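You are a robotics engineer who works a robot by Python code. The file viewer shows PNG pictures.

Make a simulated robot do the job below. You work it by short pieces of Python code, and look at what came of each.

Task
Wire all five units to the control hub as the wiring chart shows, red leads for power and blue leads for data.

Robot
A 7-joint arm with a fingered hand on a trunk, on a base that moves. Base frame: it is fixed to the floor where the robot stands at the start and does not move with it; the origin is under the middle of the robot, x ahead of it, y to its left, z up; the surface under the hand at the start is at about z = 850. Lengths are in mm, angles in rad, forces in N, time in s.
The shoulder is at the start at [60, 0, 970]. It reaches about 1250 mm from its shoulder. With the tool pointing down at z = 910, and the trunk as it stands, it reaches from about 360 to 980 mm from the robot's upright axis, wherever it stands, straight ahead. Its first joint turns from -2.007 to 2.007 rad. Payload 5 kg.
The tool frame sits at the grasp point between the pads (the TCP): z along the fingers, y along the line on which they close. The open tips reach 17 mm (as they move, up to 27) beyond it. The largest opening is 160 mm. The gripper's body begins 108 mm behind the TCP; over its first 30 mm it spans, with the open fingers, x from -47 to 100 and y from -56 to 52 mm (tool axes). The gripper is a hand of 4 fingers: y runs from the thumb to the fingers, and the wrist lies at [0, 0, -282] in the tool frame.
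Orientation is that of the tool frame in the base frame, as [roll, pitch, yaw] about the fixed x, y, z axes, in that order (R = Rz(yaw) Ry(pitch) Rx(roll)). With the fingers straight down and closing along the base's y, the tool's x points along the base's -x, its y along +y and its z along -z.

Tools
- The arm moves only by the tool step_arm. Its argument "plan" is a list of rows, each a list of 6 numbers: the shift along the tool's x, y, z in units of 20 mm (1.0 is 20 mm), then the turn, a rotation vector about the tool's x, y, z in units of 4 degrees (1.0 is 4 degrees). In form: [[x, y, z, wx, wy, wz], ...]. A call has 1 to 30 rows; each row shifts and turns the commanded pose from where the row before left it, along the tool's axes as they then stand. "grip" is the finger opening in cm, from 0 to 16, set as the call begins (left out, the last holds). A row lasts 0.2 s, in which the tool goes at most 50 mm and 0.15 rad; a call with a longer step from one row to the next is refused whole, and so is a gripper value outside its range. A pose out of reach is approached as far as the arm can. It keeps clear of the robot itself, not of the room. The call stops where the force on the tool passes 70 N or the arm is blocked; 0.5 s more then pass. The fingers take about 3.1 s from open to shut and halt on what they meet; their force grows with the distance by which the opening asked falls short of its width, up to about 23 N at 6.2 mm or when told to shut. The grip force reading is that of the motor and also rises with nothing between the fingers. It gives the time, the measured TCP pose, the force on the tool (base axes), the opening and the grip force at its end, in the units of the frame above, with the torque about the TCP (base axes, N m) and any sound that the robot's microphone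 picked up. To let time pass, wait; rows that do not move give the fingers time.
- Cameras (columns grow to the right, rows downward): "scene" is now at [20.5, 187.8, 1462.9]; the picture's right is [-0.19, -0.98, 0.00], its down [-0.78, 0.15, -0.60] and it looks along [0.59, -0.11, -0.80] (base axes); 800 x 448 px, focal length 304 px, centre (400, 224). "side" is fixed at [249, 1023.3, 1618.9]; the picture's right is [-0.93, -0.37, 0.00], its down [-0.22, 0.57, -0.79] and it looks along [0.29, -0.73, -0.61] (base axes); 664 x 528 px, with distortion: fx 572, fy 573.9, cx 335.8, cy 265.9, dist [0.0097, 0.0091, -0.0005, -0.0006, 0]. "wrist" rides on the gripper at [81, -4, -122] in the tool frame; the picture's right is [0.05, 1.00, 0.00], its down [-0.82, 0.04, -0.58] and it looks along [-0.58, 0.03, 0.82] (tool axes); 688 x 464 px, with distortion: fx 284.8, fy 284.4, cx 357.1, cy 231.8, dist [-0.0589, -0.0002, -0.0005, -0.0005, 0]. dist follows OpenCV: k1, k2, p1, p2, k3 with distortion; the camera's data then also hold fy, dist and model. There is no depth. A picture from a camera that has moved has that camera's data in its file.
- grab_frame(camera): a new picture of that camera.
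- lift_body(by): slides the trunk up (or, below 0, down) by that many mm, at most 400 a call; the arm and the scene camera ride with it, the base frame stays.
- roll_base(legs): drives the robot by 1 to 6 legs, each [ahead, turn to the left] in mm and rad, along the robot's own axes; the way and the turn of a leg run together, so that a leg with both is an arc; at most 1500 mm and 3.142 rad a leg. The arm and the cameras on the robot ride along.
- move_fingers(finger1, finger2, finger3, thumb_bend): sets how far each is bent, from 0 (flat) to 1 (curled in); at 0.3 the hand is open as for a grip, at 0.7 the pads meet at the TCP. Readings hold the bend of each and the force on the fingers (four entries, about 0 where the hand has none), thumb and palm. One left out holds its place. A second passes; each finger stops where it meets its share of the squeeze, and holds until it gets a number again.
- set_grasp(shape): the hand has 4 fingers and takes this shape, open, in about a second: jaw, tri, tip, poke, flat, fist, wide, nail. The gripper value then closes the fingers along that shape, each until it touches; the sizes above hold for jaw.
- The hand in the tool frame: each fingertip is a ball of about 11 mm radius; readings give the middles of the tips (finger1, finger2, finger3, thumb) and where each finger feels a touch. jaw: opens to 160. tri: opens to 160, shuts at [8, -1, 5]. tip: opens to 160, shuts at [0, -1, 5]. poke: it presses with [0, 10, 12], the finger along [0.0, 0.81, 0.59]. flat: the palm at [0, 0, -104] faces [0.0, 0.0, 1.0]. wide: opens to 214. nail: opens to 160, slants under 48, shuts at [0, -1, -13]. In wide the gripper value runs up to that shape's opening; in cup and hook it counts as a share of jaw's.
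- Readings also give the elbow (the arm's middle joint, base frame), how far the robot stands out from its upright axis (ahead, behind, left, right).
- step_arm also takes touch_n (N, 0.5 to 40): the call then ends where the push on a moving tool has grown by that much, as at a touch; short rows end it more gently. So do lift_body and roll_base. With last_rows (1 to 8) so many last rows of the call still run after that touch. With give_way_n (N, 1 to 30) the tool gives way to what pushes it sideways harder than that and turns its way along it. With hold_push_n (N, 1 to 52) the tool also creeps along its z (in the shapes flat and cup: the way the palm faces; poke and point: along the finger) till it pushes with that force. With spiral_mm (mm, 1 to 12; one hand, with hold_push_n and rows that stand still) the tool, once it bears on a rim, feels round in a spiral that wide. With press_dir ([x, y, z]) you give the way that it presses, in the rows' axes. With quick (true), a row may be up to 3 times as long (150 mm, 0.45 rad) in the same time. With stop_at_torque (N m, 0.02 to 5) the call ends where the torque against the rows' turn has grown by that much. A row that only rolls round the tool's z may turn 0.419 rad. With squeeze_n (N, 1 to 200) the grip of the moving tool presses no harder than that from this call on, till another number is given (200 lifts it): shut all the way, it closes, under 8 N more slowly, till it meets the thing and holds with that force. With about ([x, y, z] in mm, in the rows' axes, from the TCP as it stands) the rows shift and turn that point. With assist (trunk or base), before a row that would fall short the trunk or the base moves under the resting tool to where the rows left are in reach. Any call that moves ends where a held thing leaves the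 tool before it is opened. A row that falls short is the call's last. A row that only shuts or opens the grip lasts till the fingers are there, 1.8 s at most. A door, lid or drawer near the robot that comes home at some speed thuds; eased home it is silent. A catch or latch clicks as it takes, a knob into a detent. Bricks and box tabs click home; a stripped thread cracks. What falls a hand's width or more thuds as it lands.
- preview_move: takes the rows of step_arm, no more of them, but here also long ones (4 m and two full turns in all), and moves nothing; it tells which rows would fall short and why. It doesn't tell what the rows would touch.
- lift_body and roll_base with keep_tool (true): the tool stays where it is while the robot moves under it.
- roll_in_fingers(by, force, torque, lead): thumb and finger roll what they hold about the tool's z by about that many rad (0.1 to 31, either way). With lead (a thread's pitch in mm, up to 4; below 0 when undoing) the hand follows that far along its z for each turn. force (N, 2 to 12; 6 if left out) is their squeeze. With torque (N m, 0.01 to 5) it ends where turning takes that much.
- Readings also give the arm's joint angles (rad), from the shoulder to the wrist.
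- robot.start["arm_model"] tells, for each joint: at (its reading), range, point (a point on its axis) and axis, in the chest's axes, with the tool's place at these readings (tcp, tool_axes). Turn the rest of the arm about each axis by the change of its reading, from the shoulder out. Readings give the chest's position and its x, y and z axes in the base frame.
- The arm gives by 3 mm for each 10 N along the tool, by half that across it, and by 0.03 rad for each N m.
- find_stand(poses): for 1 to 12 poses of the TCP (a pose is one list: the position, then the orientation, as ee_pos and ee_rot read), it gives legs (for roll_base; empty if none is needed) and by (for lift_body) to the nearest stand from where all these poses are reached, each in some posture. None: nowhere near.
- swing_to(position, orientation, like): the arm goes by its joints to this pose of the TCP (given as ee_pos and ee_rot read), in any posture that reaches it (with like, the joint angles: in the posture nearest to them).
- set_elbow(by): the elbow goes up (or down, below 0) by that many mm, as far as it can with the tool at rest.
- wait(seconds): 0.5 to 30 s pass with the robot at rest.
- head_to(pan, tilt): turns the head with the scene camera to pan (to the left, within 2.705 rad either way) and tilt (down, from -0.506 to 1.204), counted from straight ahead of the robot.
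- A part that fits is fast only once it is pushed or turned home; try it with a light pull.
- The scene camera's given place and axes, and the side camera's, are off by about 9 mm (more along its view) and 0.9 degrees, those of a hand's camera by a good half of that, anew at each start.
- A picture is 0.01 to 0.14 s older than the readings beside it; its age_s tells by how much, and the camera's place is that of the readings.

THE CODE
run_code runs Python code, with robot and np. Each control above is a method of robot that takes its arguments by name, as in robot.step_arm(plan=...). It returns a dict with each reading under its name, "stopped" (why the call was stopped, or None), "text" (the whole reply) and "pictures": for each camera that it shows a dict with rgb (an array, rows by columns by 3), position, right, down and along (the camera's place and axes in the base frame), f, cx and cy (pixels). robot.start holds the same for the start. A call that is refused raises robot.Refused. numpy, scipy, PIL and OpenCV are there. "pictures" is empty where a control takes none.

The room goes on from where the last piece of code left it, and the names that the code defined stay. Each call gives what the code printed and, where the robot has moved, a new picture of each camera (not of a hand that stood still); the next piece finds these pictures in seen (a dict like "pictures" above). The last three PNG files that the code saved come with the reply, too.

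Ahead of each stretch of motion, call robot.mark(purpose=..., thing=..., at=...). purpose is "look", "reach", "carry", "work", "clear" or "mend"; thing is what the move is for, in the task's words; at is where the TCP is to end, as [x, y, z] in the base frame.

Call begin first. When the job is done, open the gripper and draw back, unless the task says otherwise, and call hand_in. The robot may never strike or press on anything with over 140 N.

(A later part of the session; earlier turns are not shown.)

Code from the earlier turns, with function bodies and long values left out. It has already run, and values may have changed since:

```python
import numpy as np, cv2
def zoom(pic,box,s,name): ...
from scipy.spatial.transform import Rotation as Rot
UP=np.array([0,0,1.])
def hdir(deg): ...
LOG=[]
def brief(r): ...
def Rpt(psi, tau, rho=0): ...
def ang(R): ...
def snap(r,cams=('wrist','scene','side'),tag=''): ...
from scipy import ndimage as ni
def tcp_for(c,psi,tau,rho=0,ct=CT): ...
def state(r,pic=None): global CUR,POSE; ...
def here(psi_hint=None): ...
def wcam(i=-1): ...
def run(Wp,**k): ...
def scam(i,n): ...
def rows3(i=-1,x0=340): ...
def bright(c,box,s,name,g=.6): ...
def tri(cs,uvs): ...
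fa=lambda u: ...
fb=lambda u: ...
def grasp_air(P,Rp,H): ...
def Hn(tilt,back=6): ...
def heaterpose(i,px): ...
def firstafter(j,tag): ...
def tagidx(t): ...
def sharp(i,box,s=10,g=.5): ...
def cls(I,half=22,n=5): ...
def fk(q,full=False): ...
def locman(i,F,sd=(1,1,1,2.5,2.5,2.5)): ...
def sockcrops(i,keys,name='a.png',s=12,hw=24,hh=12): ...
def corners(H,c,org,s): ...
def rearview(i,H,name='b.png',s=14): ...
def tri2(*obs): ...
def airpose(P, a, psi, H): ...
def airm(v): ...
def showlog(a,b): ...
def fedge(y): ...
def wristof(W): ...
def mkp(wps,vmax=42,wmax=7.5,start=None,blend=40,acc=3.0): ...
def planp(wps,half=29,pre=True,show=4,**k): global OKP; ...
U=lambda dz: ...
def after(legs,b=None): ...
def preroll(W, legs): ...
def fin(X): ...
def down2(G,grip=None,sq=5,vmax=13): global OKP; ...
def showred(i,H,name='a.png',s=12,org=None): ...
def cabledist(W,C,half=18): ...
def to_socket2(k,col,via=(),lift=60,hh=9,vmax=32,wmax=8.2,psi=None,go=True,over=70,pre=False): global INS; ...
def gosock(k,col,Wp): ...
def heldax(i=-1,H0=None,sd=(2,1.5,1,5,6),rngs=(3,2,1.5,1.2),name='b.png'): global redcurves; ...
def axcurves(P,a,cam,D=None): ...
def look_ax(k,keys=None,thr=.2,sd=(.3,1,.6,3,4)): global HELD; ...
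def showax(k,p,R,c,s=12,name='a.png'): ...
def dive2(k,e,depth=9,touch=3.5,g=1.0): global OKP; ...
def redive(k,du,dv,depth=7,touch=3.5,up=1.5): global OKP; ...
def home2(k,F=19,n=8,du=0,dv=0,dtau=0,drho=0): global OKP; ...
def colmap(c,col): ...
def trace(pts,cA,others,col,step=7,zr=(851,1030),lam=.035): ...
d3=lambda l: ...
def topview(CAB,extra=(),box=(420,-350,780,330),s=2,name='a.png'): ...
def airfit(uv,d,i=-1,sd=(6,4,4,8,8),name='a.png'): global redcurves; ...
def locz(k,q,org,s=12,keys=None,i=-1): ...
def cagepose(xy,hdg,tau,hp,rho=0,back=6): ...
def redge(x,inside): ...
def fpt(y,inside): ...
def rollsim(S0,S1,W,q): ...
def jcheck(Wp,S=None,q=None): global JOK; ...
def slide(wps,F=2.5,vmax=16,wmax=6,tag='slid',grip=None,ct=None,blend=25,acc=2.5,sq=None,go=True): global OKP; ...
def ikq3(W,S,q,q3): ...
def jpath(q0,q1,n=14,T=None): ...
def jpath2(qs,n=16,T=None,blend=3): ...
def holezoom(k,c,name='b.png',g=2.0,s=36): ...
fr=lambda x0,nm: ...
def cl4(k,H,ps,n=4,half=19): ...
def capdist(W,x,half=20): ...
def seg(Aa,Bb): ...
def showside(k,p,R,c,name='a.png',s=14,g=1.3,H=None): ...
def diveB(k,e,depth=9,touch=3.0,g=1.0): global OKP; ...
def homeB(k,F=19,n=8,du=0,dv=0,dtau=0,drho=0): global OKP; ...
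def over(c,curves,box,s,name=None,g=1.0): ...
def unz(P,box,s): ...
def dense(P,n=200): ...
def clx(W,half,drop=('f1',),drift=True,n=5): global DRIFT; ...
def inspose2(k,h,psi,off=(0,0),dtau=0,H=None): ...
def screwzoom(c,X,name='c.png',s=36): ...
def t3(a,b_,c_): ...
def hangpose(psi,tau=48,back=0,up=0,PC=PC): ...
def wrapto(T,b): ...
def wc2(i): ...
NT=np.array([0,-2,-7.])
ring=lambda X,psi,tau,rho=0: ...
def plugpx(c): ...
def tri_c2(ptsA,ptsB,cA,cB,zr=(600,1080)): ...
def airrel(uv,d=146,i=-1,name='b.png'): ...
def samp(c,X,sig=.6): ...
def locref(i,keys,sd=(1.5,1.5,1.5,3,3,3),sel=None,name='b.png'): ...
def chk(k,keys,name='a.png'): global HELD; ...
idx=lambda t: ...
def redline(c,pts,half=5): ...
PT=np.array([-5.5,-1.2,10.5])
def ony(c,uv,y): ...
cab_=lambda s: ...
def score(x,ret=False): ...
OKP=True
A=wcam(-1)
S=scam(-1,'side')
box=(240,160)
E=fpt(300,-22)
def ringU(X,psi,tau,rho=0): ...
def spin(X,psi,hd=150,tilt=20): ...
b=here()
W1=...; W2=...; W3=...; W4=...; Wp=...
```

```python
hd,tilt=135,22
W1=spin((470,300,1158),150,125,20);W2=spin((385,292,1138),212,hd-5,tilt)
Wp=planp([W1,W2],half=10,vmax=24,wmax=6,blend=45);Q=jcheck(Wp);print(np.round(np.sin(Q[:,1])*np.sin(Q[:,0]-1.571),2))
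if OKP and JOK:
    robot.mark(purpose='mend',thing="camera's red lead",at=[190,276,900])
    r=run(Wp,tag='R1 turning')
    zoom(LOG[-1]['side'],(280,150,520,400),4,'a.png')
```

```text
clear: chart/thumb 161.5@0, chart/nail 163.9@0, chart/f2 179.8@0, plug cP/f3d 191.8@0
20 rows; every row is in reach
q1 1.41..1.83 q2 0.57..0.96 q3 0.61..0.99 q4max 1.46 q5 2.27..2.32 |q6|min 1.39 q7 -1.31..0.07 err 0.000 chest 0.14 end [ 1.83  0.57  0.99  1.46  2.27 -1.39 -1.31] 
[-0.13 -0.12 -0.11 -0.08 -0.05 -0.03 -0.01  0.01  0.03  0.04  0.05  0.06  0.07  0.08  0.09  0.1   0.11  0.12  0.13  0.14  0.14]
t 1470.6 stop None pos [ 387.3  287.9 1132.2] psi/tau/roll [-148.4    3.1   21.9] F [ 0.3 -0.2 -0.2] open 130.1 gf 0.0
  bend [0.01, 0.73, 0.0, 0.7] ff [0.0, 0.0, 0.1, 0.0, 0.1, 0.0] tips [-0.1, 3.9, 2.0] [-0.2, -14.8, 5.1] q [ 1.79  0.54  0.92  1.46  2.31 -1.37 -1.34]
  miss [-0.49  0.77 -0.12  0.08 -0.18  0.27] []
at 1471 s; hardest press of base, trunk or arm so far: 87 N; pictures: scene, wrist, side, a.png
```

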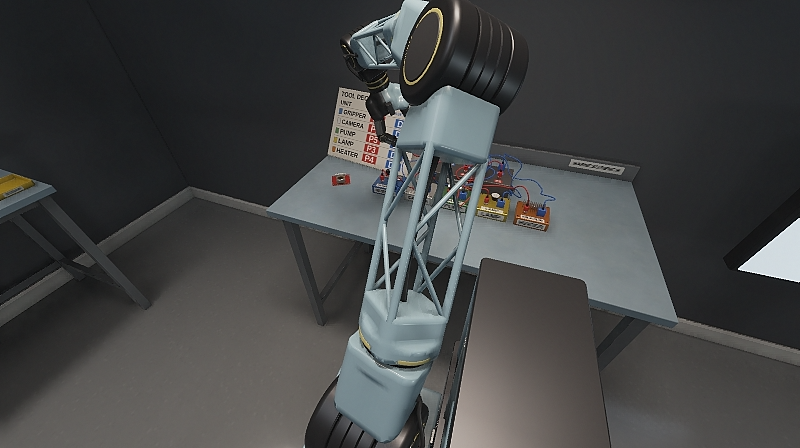

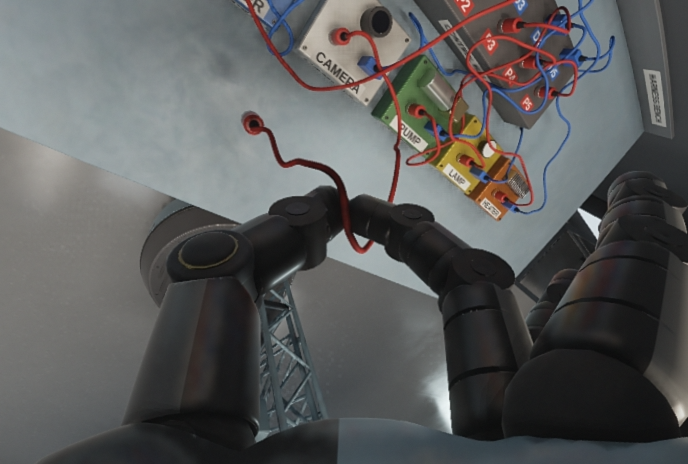

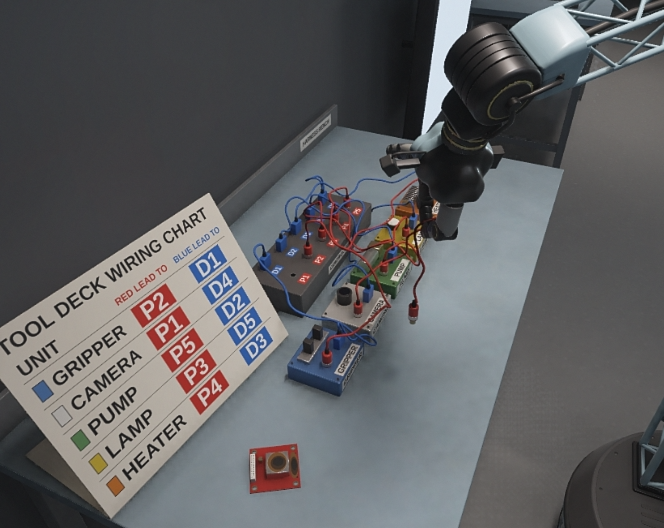

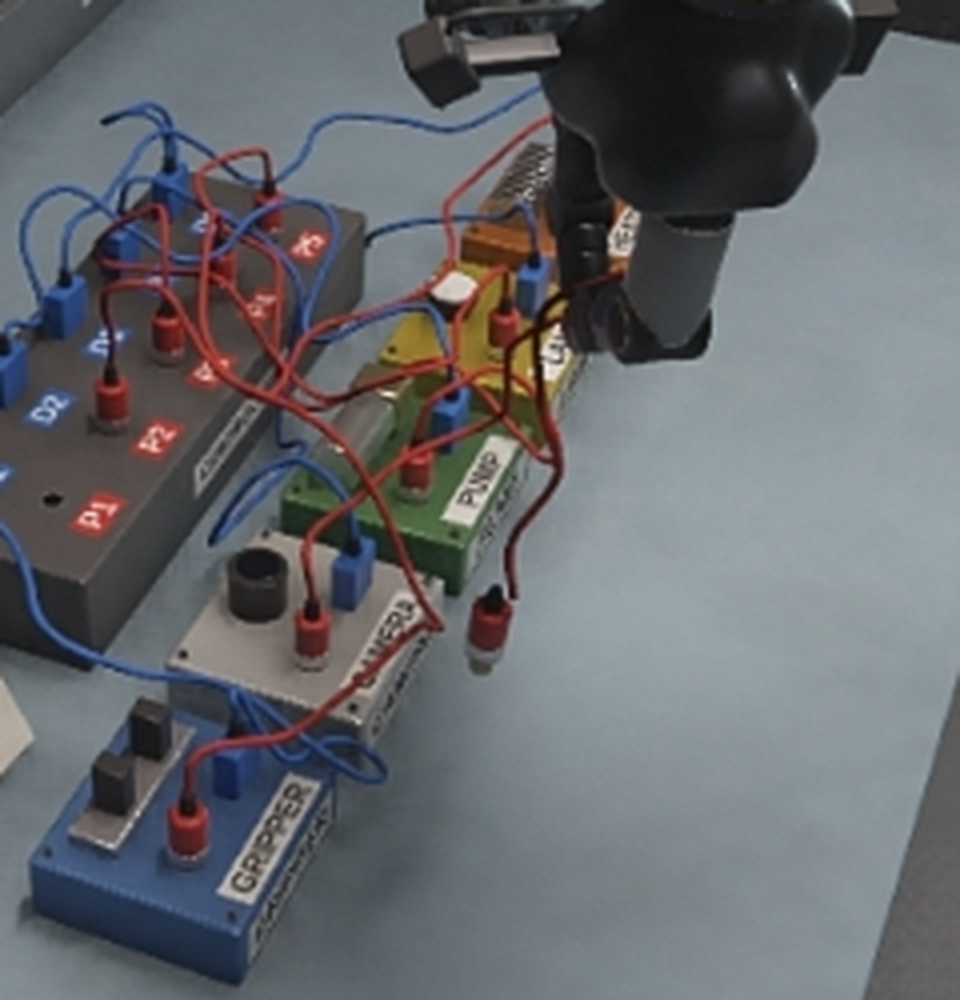

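```python
print(CUR['elbow'])
r=state(robot.set_elbow(by=25));brief(r);print(r['elbow'],r['text'].split('\n')[0])
snap(r,tag='R1 turning');A=wcam(-1);S=scam(-1,'side')
zoom(LOG[-1]['wrist'],(220,90,430,270),4,'a.png');zoom(LOG[-1]['side'],(385,260,455,340),10,'b.png')
```

```text
[-43.9, 89.4, 1456.6]
t 1475.1 stop None pos [ 387.6  287.6 1131.8] psi/tau/roll [-148.6    3.1   21.9] F [ 0.1  1.2 -1. ] open 130.1 gf 0.0
  bend [0.01, 0.73, 0.0, 0.7] ff [0.1, 0.0, 0.0, 0.0, 0.1, 0.1] tips [-0.1, 3.9, 2.0] [-0.2, -14.8, 5.1] q [ 1.56  0.44  0.53  1.46  2.51 -1.26 -1.47]
[-76.8, 143.0, 1479.1] time_s: 1475.1
at 1476 s; hardest press of base, trunk or arm so far: 87 N; pictures: scene, wrist, side, a.png, b.png
```

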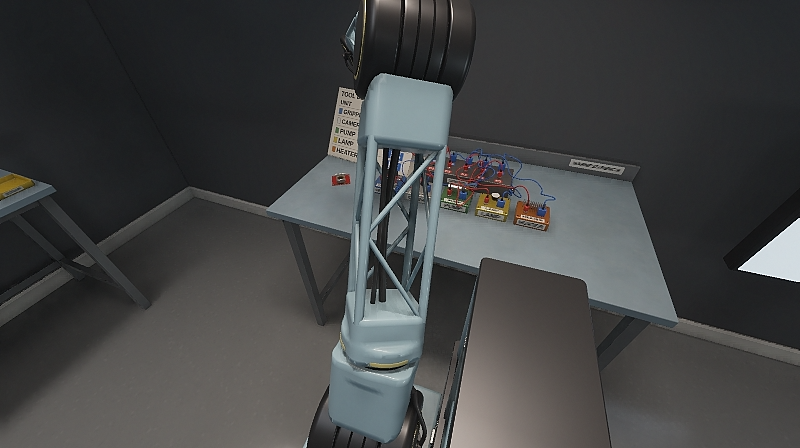

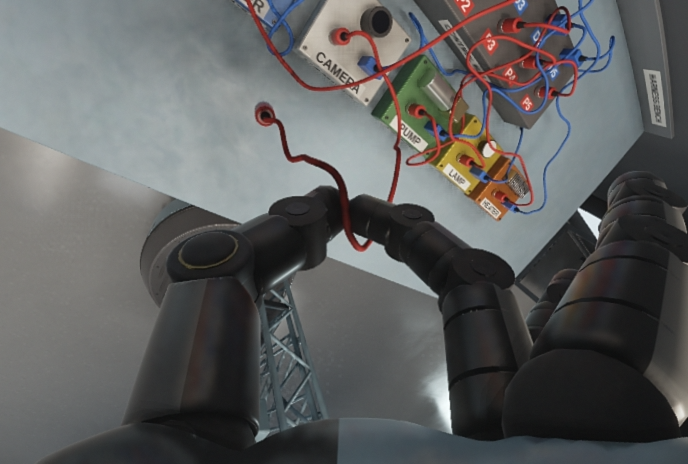

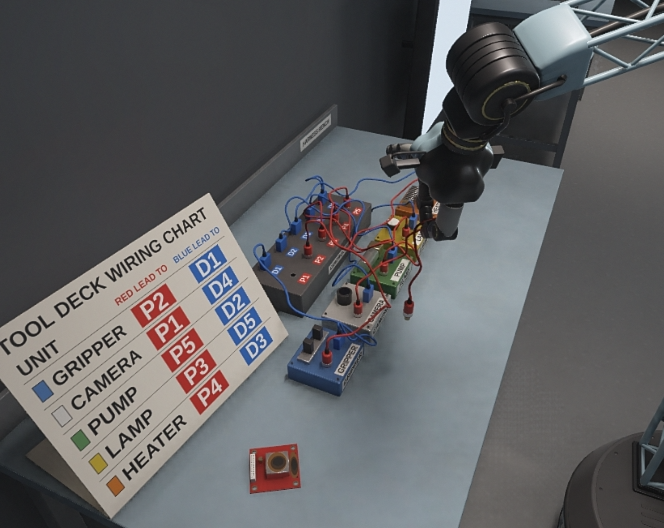

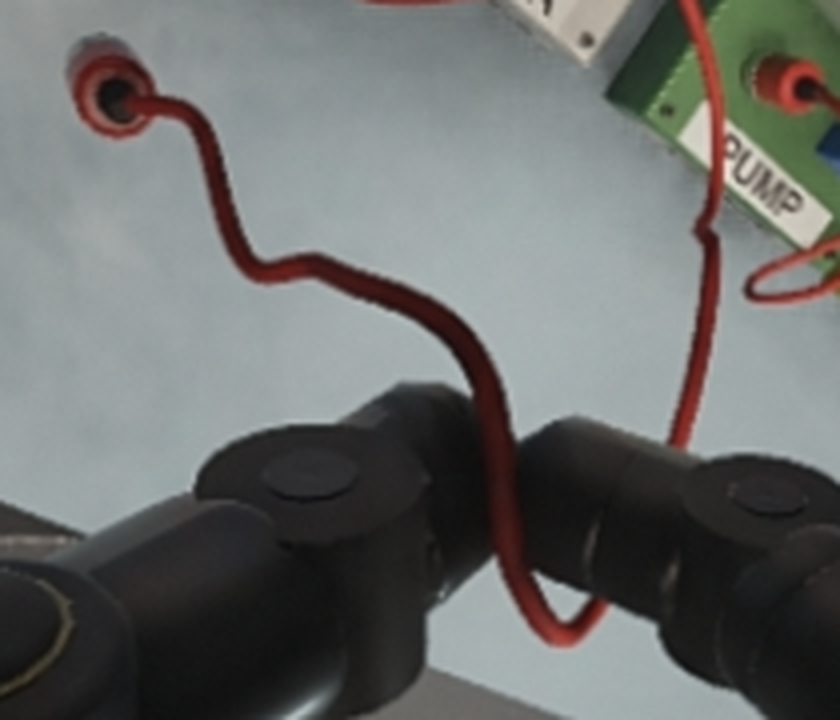

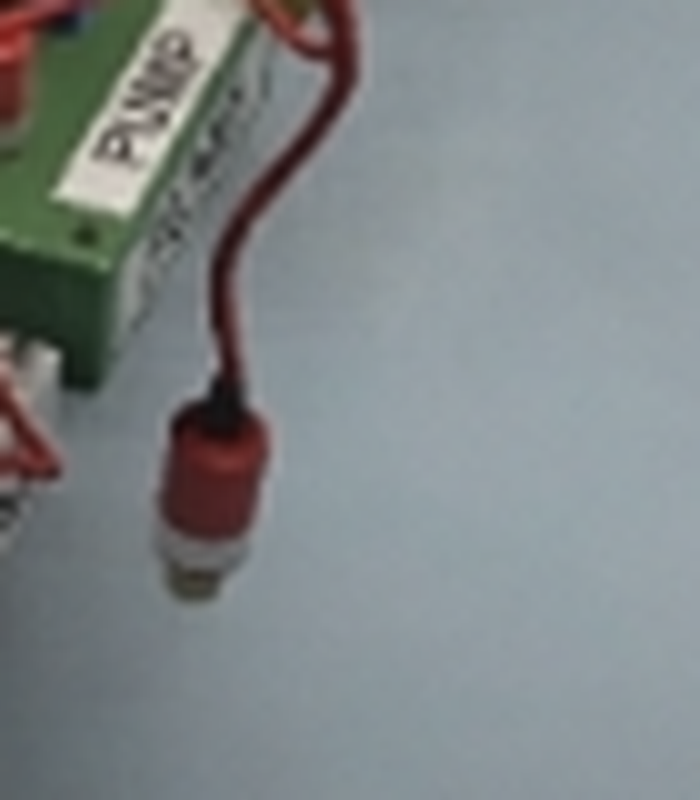

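```python
b=here();rg=b[:3]+Rpt(*b[3:])@NT
X,e=tri2((A,unz((115,98),(220,90),4)),(S,unz((222,425),(385,260),10)));print(rg.round(),X.round(),e,(X-rg).round())
pw=[(345,36),(356,33),(372,42),(382,65),(393,100),(398,125),(395,148),(397,165),(390,200)]
ps=unz([(313,600),(305,550),(320,520),(370,485),(430,450),(500,420),(507,380),(512,345),(550,320),(600,285)],(280,150),4)
Xl=tri_c2(pw,ps,A,S,zr=(900,1150))
W3=spin((252,276,1060),285,hd,tilt);W4=spin((232,276,960),287,hd,tilt)
Wp=planp([spin((310,283,1105),255,hd,tilt),W3],half=10,vmax=22,wmax=6,blend=45);Q=jcheck(Wp)
jcheck(mkp([spin((310,283,1105),255,hd,tilt),W3,W4,spin((190,276,900),287,hd,tilt)]))
```

```text
[ 385.  293. 1138.] [ 393.  339. 1008.] [2.6, 2.6] [   8.   47. -130.]
(345, 36) [ 477.  303. 1011.] 0.1
(356, 33) [502. 275. 940.] 0.1
(372, 42) [511. 249. 920.] 0.2
(382, 65) [488. 248. 972.] 0.2
(393, 100) [469. 221. 978.] 0.0
(398, 125) [452. 203. 982.] 0.1
(395, 148) [ 429.  230. 1041.] 0.1
(397, 165) [ 419.  241. 1072.] 0.5
(390, 200) [ 397.  251. 1100.] 0.1
clear: table/nail 181.2@15, table/thumb 185.3@15, table/f2 188.7@15, plug cP/f1d 198.4@12
15 rows; every row is in reach
q1 1.55..1.78 q2 0.26..0.44 q3 0.53..0.76 q4max 1.94 q5 2.49..2.51 |q6|min 1.01 q7 -2.54..-1.46 err 0.000 chest 0.05 end [ 1.78  0.26  0.76  1.94  2.49 -1.01 -2.54] 
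q1 1.55..1.77 q2 0.26..0.44 q3 0.53..0.75 q4max 2.21 q5 2.19..2.51 |q6|min 0.77 q7 -2.50..-1.46 err 0.000 chest 0.05 end [ 1.65  0.38  0.66  2.21  2.19 -0.77 -2.17]
at 1478 s; hardest press of base, trunk or arm so far: 87 N; pictures: scene, wrist, side
```

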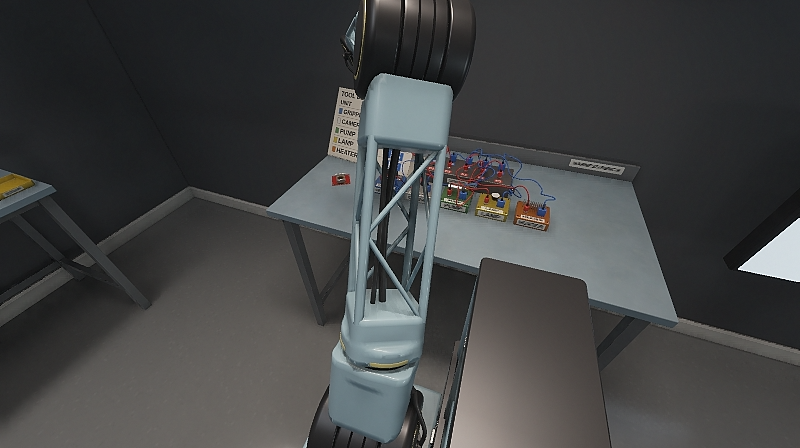

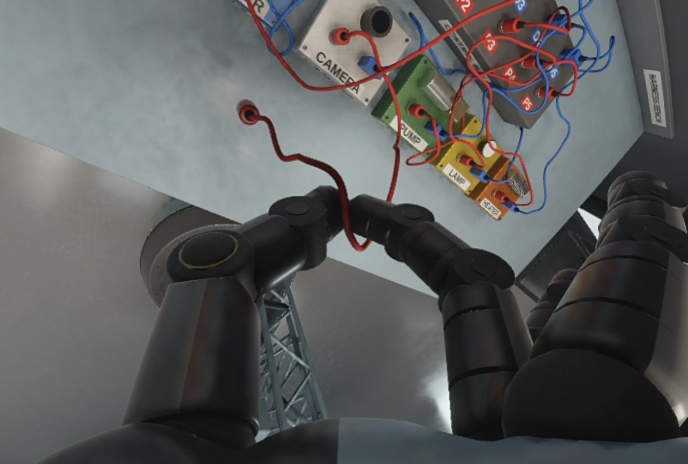

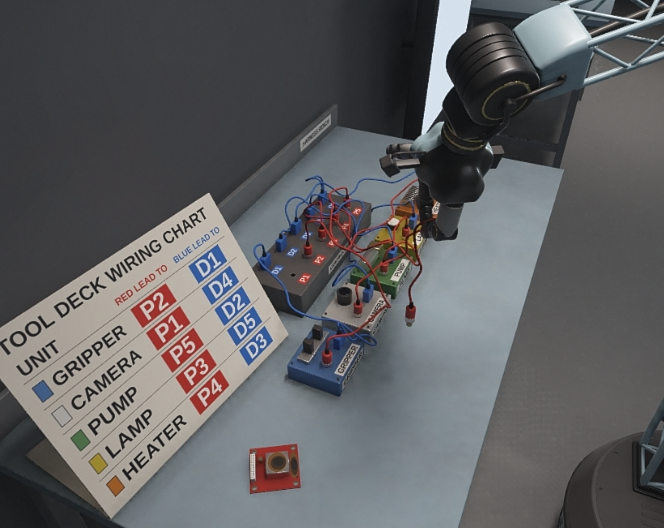

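```python
W3=spin((246,272,1038),287,hd,tilt)
Wp=planp([spin((305,280,1090),255,hd,tilt),W3],half=10,vmax=20,wmax=5.5,blend=45);Q=jcheck(Wp)
if OKP and JOK:
    r=run(Wp,tag='R1 at edge b')
    zoom(LOG[-1]['side'],(320,200,580,430),4,'a.png')
```

```text
clear: table/nail 159.3@16, table/thumb 163.4@16, table/f2 166.6@16, table/f1d 175.1@16
16 rows; every row is in reach
q1 1.55..1.78 q2 0.27..0.44 q3 0.53..0.75 q4max 1.98 q5 2.46..2.51 |q6|min 0.97 q7 -2.54..-1.46 err 0.000 chest 0.05 end [ 1.78  0.27  0.75  1.98  2.46 -0.97 -2.54] 
t 1484.5 stop None pos [ 248.5  269.8 1031.4] psi/tau/roll [-71.2 -19.8  10.1] F [ 0.6  0.3 -0.6] open 130.0 gf 0.0
  bend [0.01, 0.73, 0.0, 0.7] ff [0.0, 0.0, 0.0, 0.1, 0.0, 0.0] tips [-0.1, 3.9, 2.0] [0.2, -13.2, 5.4] q [ 1.77  0.26  0.74  1.98  2.46 -0.97 -2.54]
  miss [-0.35 -1.97 -0.63 -0.02 -0.17 -0.24] []
at 1484 s; hardest press of base, trunk or arm so far: 87 N; pictures: scene, wrist, side, a.png
```

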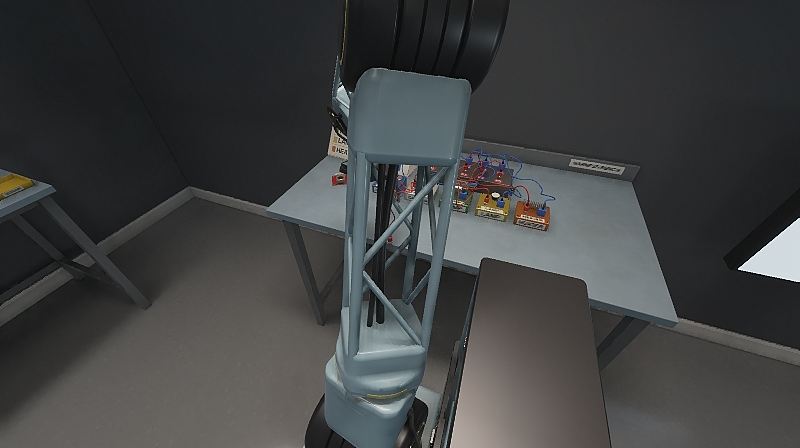

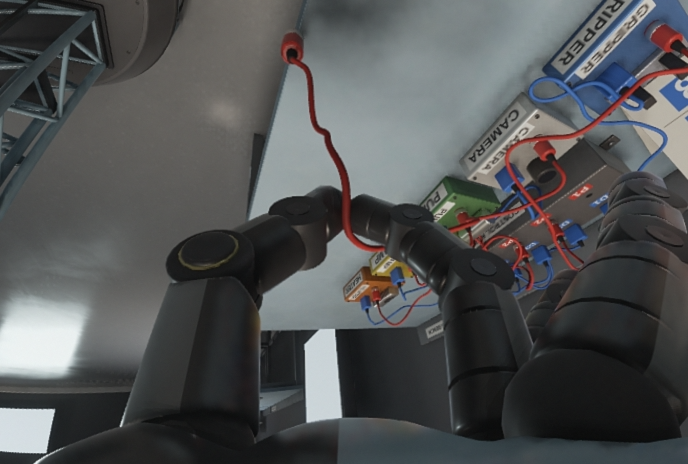

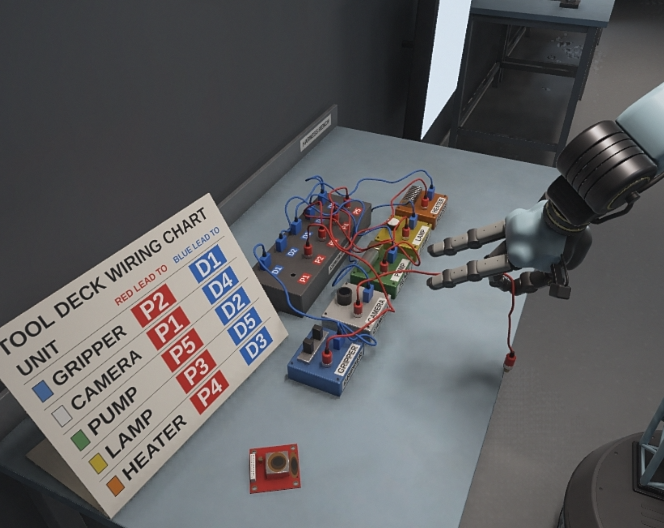

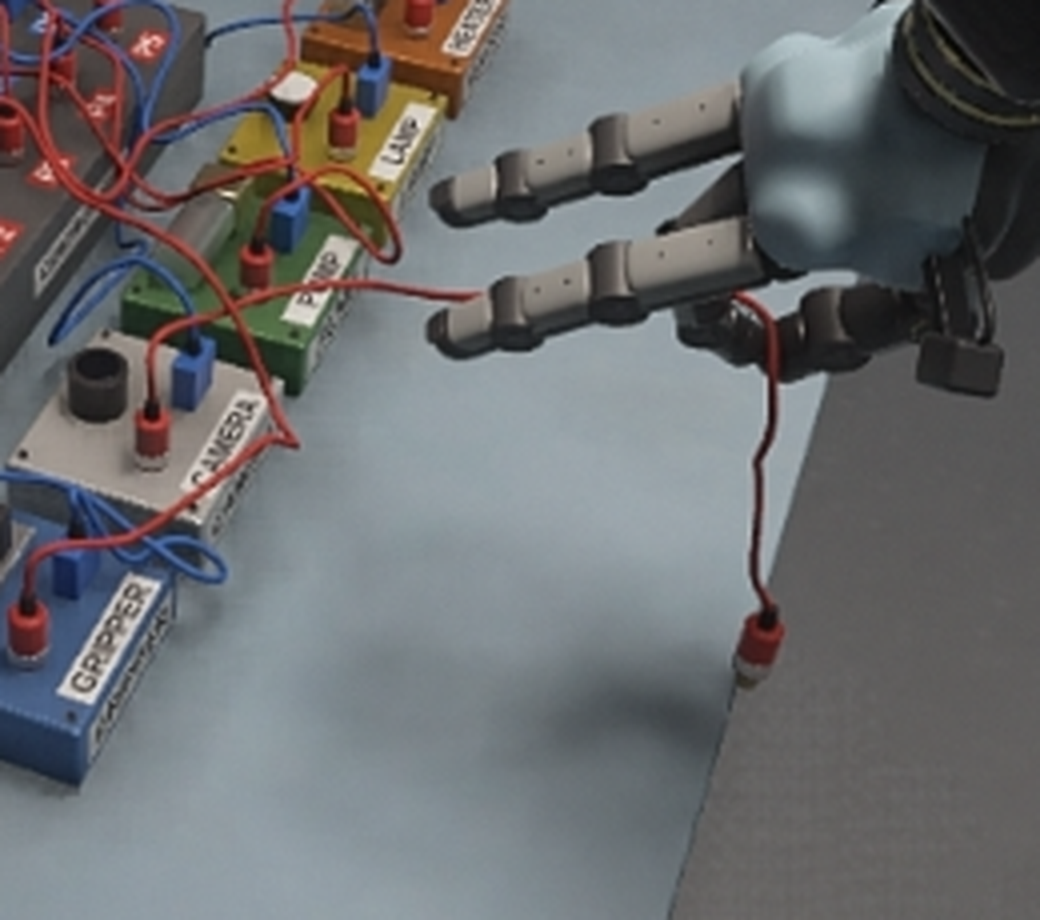

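```python
snap(CUR);A=wcam(-1);S=scam(-1,'side')
def redblob(c,box):
    m=colmap(c,'R')[box[1]:box[3],box[0]:box[2]];m=ni.grey_erosion(m,size=(5,5));ys,xs=np.nonzero(m>.5*m.max());return np.array([xs.mean()+box[0],ys.mean()+box[1]])
ua=redblob(A,(260,15,330,75));us=redblob(S,(490,345,535,375));X,e=tri2((A,ua),(S,us));print(ua,us,X.round(),e,fin(X))
W4=spin((229,272,1028),289,hd,tilt);W5=spin((222,272,985),289,hd,tilt);W6=spin((214,272,930),289,hd,tilt)
Wp=planp([W4,W5,W6],half=10,vmax=10,wmax=5,blend=8);Q=jcheck(Wp);print(np.round(Wp[:,:3]))
```

```text
[291.86  47.34] [509.92 360.04] [217. 278. 879.] [0.5, 0.5] -4.671127438247039
clear: table/nail 54.2@15, table/thumb 57.4@15, table/f2 58.5@15, table/f1d 65.7@15
15 rows; every row is in reach
q1 1.69..1.77 q2 0.25..0.36 q3 0.68..0.75 q4max 2.15 q5 2.26..2.46 |q6|min 0.81 q7 -2.55..-2.32 err 0.000 chest 0.05 end [ 1.69  0.36  0.68  2.15  2.26 -0.81 -2.32] 
[[ 249.  269. 1031.]
 [ 247.  269. 1030.]
 [ 242.  270. 1027.]
 [ 235.  271. 1023.]
 [ 231.  271. 1014.]
 [ 230.  271. 1005.]
 [ 228.  271.  996.]
 [ 227.  271.  987.]
 [ 226.  271.  977.]
 [ 224.  271.  968.]
 [ 223.  271.  959.]
 [ 221.  271.  950.]
 [ 220.  271.  940.]
 [ 219.  271.  932.]
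 [ 218.  271.  926.]
 [ 218.  271.  924.]]
at 1484 s; hardest press of base, trunk or arm so far: 87 N; pictures: scene, wrist, side
```

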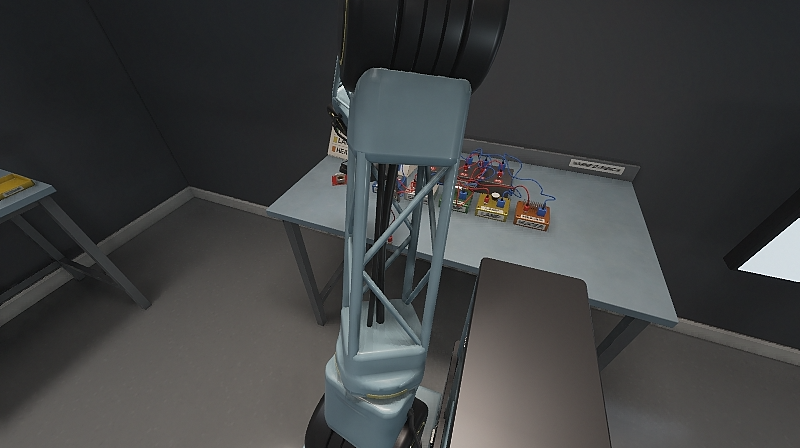

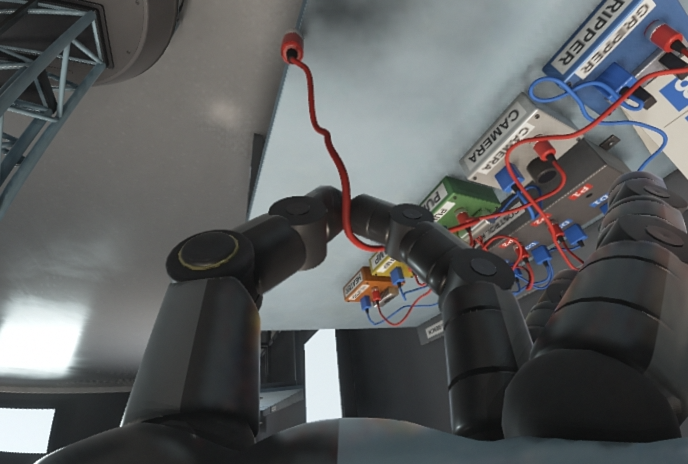

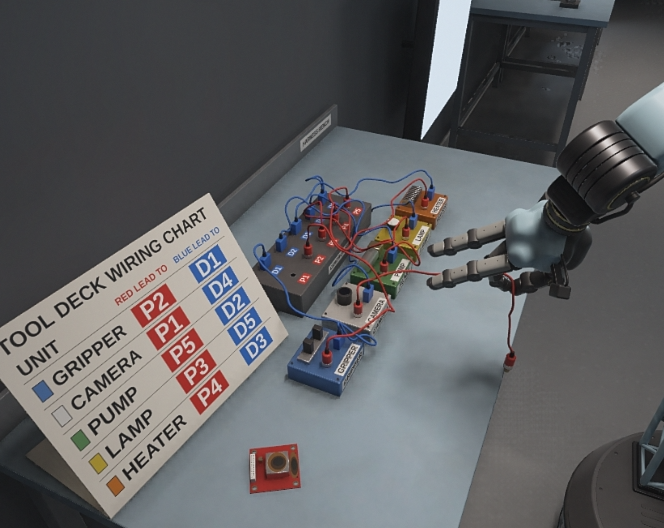

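```python
W4=spin((232,272,1033),289,hd,tilt);W5=spin((224,272,985),289,hd,tilt);W6=spin((215,272,893),289,hd,tilt)
Wp=planp([W4,W5,W6],half=10,vmax=14,wmax=5,blend=8,acc=4);Q=jcheck(Wp);print(clx(Wp[-1],24,drop=(),drift=False))
if OKP and JOK:
    r=run(Wp,touch_n=2.2,tag='R1 over edge b')
    zoom(LOG[-1]['side'],(320,230,600,480),4,'a.png')
```

```text
clear: table/f2 21.5@15, table/nail 21.7@15, table/thumb 21.9@15, table/f1d 28.7@15
15 rows; every row is in reach
q1 1.65..1.77 q2 0.25..0.42 q3 0.64..0.75 q4max 2.16 q5 2.17..2.46 |q6|min 0.77 q7 -2.56..-2.22 err 0.000 chest 0.05 end [ 1.65  0.42  0.64  2.16  2.17 -0.77 -2.22] 
[(23.8, 'table', 'f2'), (27.3, 'table', 'thumb'), (29.3, 'table', 'nail')]
t 1491.2 stop None pos [219.5 272.2 887.6] psi/tau/roll [-68.9 -19.8   9.9] F [ 0.1 -0.7 -0.6] open 130.0 gf 0.1
  bend [0.01, 0.73, 0.0, 0.7] ff [0.0, 0.0, 0.0, 0.0, 0.1, 0.1] tips [-0.1, 3.9, 2.0] [0.2, -13.2, 5.4] q [ 1.64  0.42  0.62  2.17  2.17 -0.75 -2.22]
  miss [1.81 1.37 0.56 0.32 0.15 0.33] []
at 1492 s; hardest press of base, trunk or arm so far: 87 N; pictures: scene, wrist, side, a.png
```

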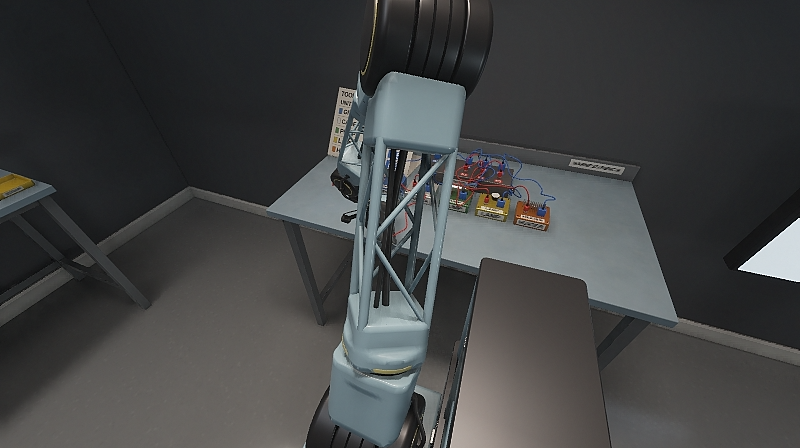

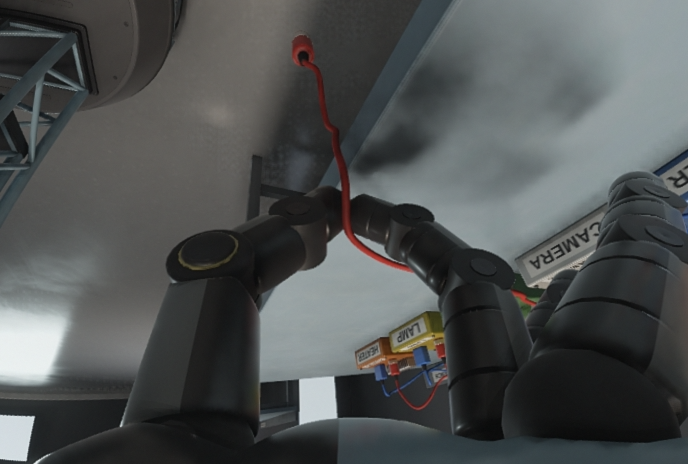

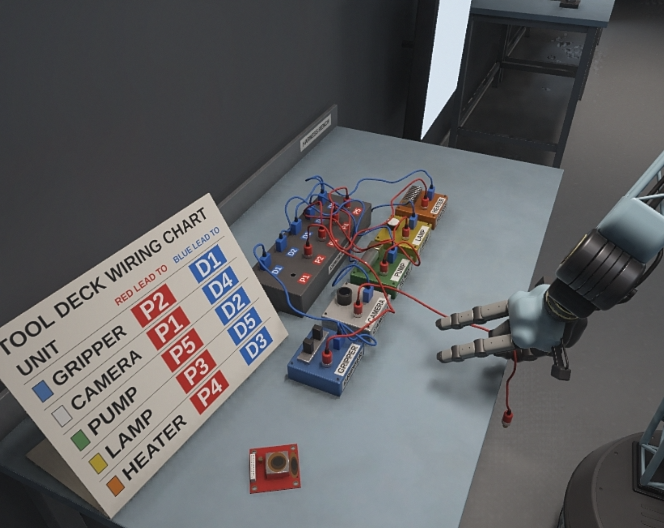

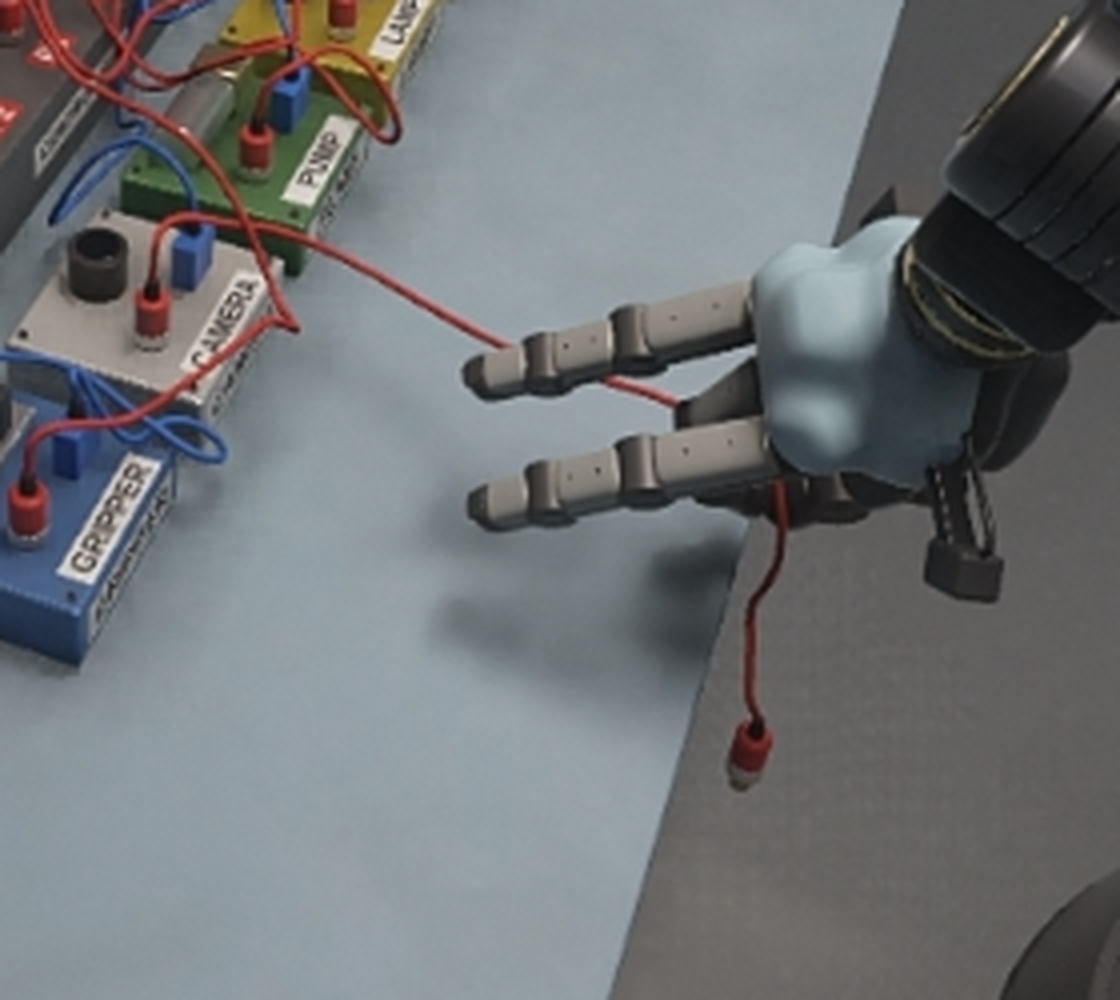

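```python
robot.mark(purpose='mend',thing="camera's red lead",at=here()[:3].round().tolist())
r=state(robot.step_arm(plan=[[0,0,0,0,0,0]]*5,grip=5.0));brief(r);snap(r,tag='R1 released b')
zoom(LOG[-1]['side'],(320,230,600,480),4,'a.png')
```

```text
t 1493.9 stop None pos [219.2 272.2 887.7] psi/tau/roll [-68.9 -19.8   9.9] F [0.02 0.09 0.05] open 49.3 gf 0.1
  bend [0.01, 0.57, 0.01, 0.58] ff [0.0, 0.0, 0.1, 0.1, 0.0, 0.0] tips [0.2, 36.8, 7.2] [-0.4, -38.0, 3.3] q [ 1.64  0.42  0.62  2.17  2.17 -0.75 -2.22]
at 1494 s; hardest press of base, trunk or arm so far: 87 N; pictures: scene, wrist, side, a.png
```

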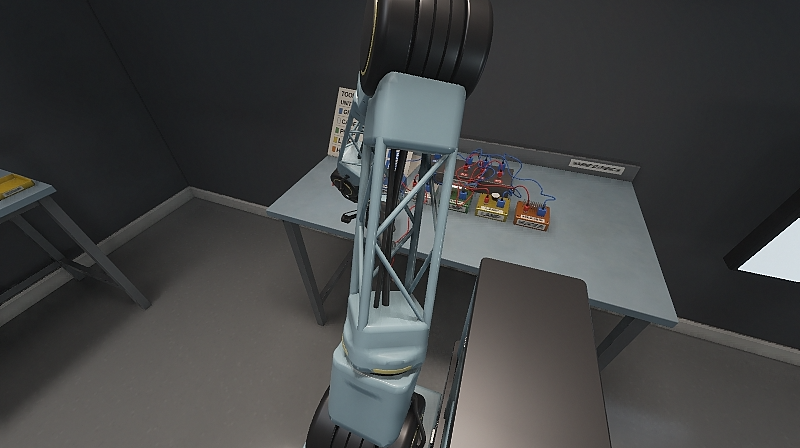

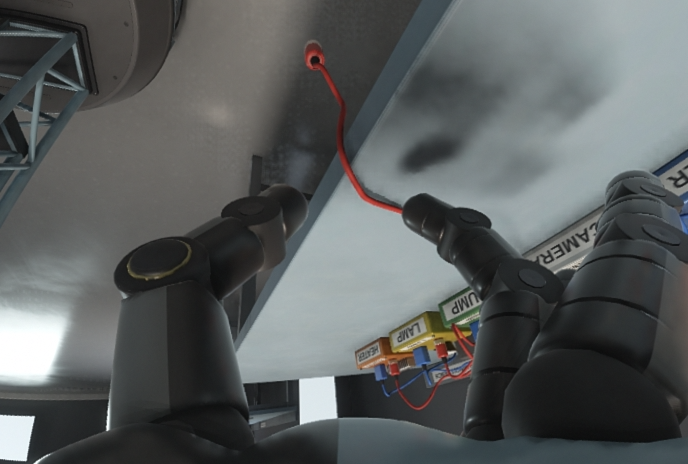

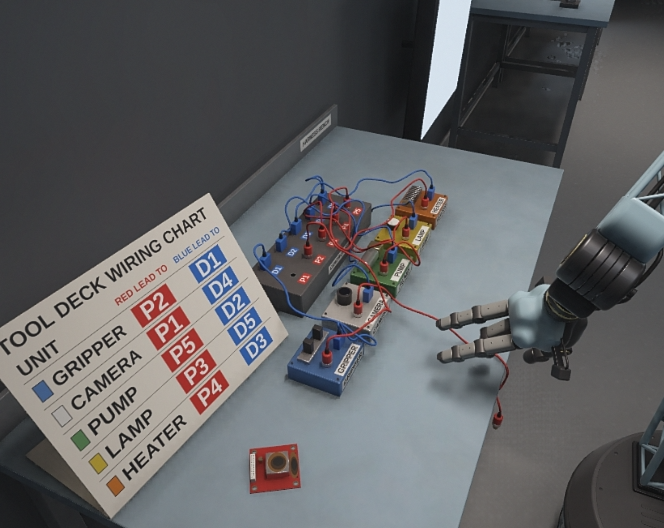

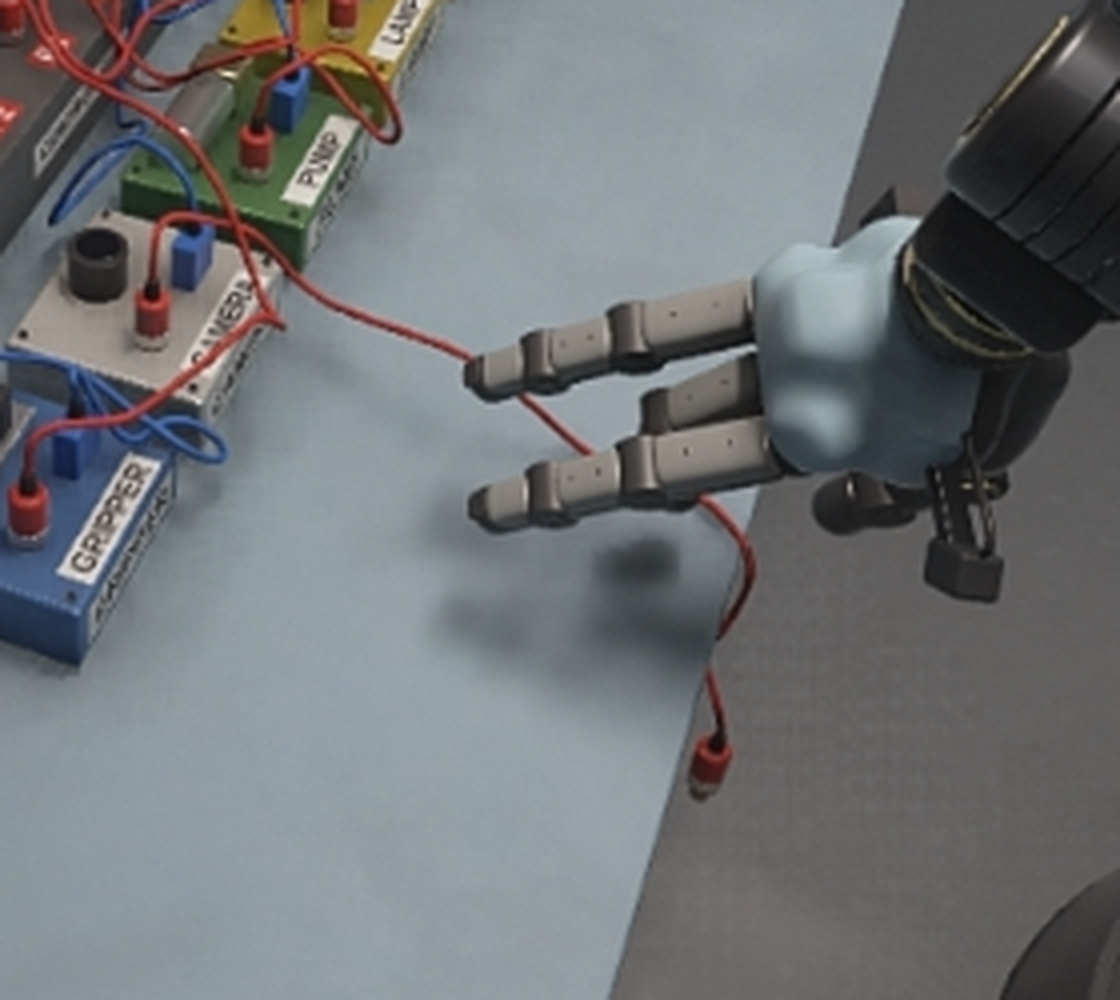

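```python
r=state(robot.wait(seconds=6));snap(r);A=wcam(-1);S=scam(-1,'side')
ua=redblob(A,(285,25,345,80));us=redblob(S,(480,408,520,440));X,e=tri2((A,ua),(S,us));print(ua,us,X.round(),e,fin(X))
PCn=X-6*UP
b=here();T=tcp_for(PCn,166-360,48,2,PT);H0=T+np.r_[24*hdir(166),0,0,0]
Wp=planp([spin((165,278,915),255,hd,tilt),spin((140,284,880),200,145,24),np.r_[140,286,785,172-360,38,3],H0+np.r_[14*hdir(166),0,0,0]+U(8),H0],half=22,vmax=30,wmax=7,blend=35);jcheck(Wp)
print(robot.start['arm_model'] if False else [ (j.get('range') if isinstance(j,dict) else j) for j in (robot.start['arm_model']['joints'] if isinstance(robot.start['arm_model'],dict) and 'joints' in robot.start['arm_model'] else [])])
zoom(LOG[-1]['side'],(460,330,560,450),7,'a.png')
```

```text
[313.72  52.48] [498.65 420.65] [209. 272. 707.] [0.5, 0.5] -12.801478848802088
clear: table/f2 24.3@0, table/thumb 25.7@0, table/nail 27.1@0, table/f1d 30.1@0
23 rows; every row is in reach
q1 1.18..1.64 q2 0.28..0.81 q3 0.22..0.63 q4max 2.56 q5 0.85..2.28 |q6|min 0.47 q7 -2.23..1.49 err 0.000 chest 0.02 end [ 1.19  0.81  0.25  2.48  0.85 -1.06  1.49] 
[]
at 1504 s; hardest press of base, trunk or arm so far: 87 N; pictures: scene, wrist, side, a.png
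```

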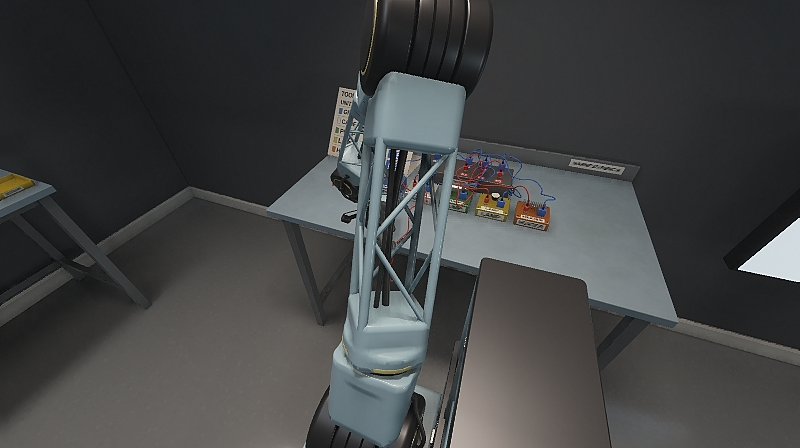

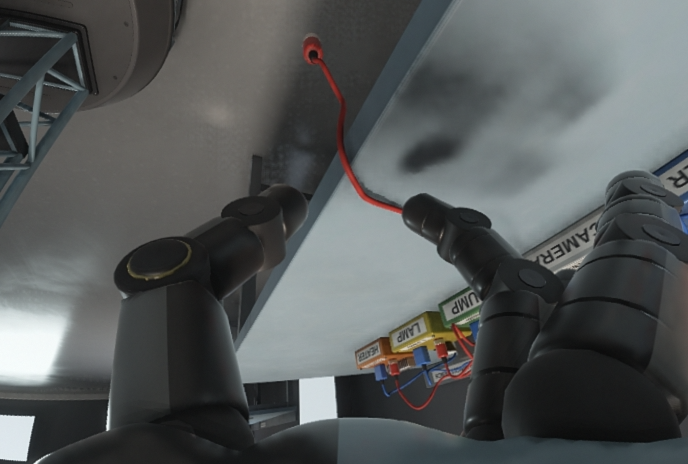

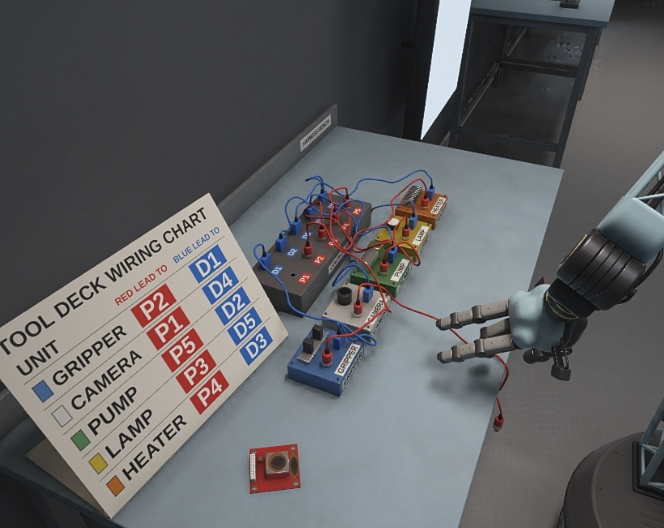

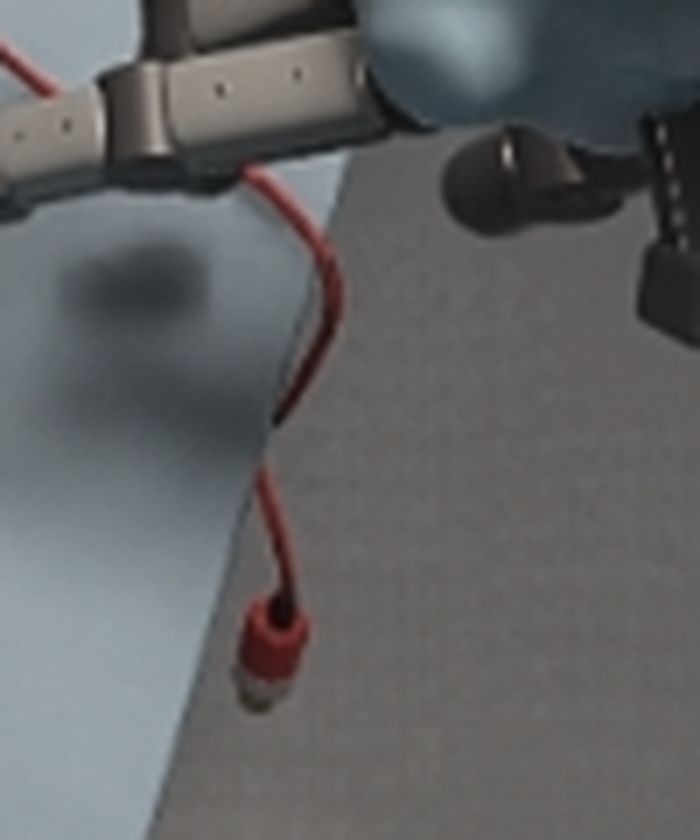

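```python
Wp=planp([spin((170,278,922),258,hd,tilt),spin((146,284,885),200,145,24),np.r_[146,286,785,172-360,38,3],H0+np.r_[14*hdir(166),0,0,0]+U(8),H0],half=22,vmax=30,wmax=7,blend=35);jcheck(Wp)
if OKP and JOK:
    robot.mark(purpose='reach',thing="camera's red lead, hub plug",at=T[:3].round().tolist())
    r=run(Wp,grip=3.2,tag='by hanging plug')
    zoom(LOG[-1]['wrist'],(290,100,420,240),7,'a.png')
```

```text
clear: table/f2 24.3@0, table/thumb 25.7@0, table/nail 27.1@0, table/f1d 30.1@0
23 rows; every row is in reach
q1 1.18..1.64 q2 0.28..0.81 q3 0.22..0.63 q4max 2.55 q5 0.85..2.30 |q6|min 0.47 q7 -2.23..1.49 err 0.000 chest 0.03 end [ 1.19  0.81  0.26  2.48  0.85 -1.07  1.49] 
t 1512.1 stop None pos [179.1 278.7 710.3] psi/tau/roll [166.2  47.9   2.2] F [ 0.  -0.7  0.3] open 31.0 gf 0.1
  bend [0.03, 0.62, 0.01, 0.62] ff [0.0, 0.0, 0.0, 0.0, 0.0, 0.0] tips [0.2, 26.6, 6.7] [-0.1, -27.6, 3.8] q [ 1.13  0.81  0.2   2.48  0.84 -1.03  1.52]
  miss [-0.27  1.4  -1.01  0.18 -0.16  0.16] []
at 1513 s; hardest press of base, trunk or arm so far: 87 N; pictures: scene, wrist, side, a.png
```

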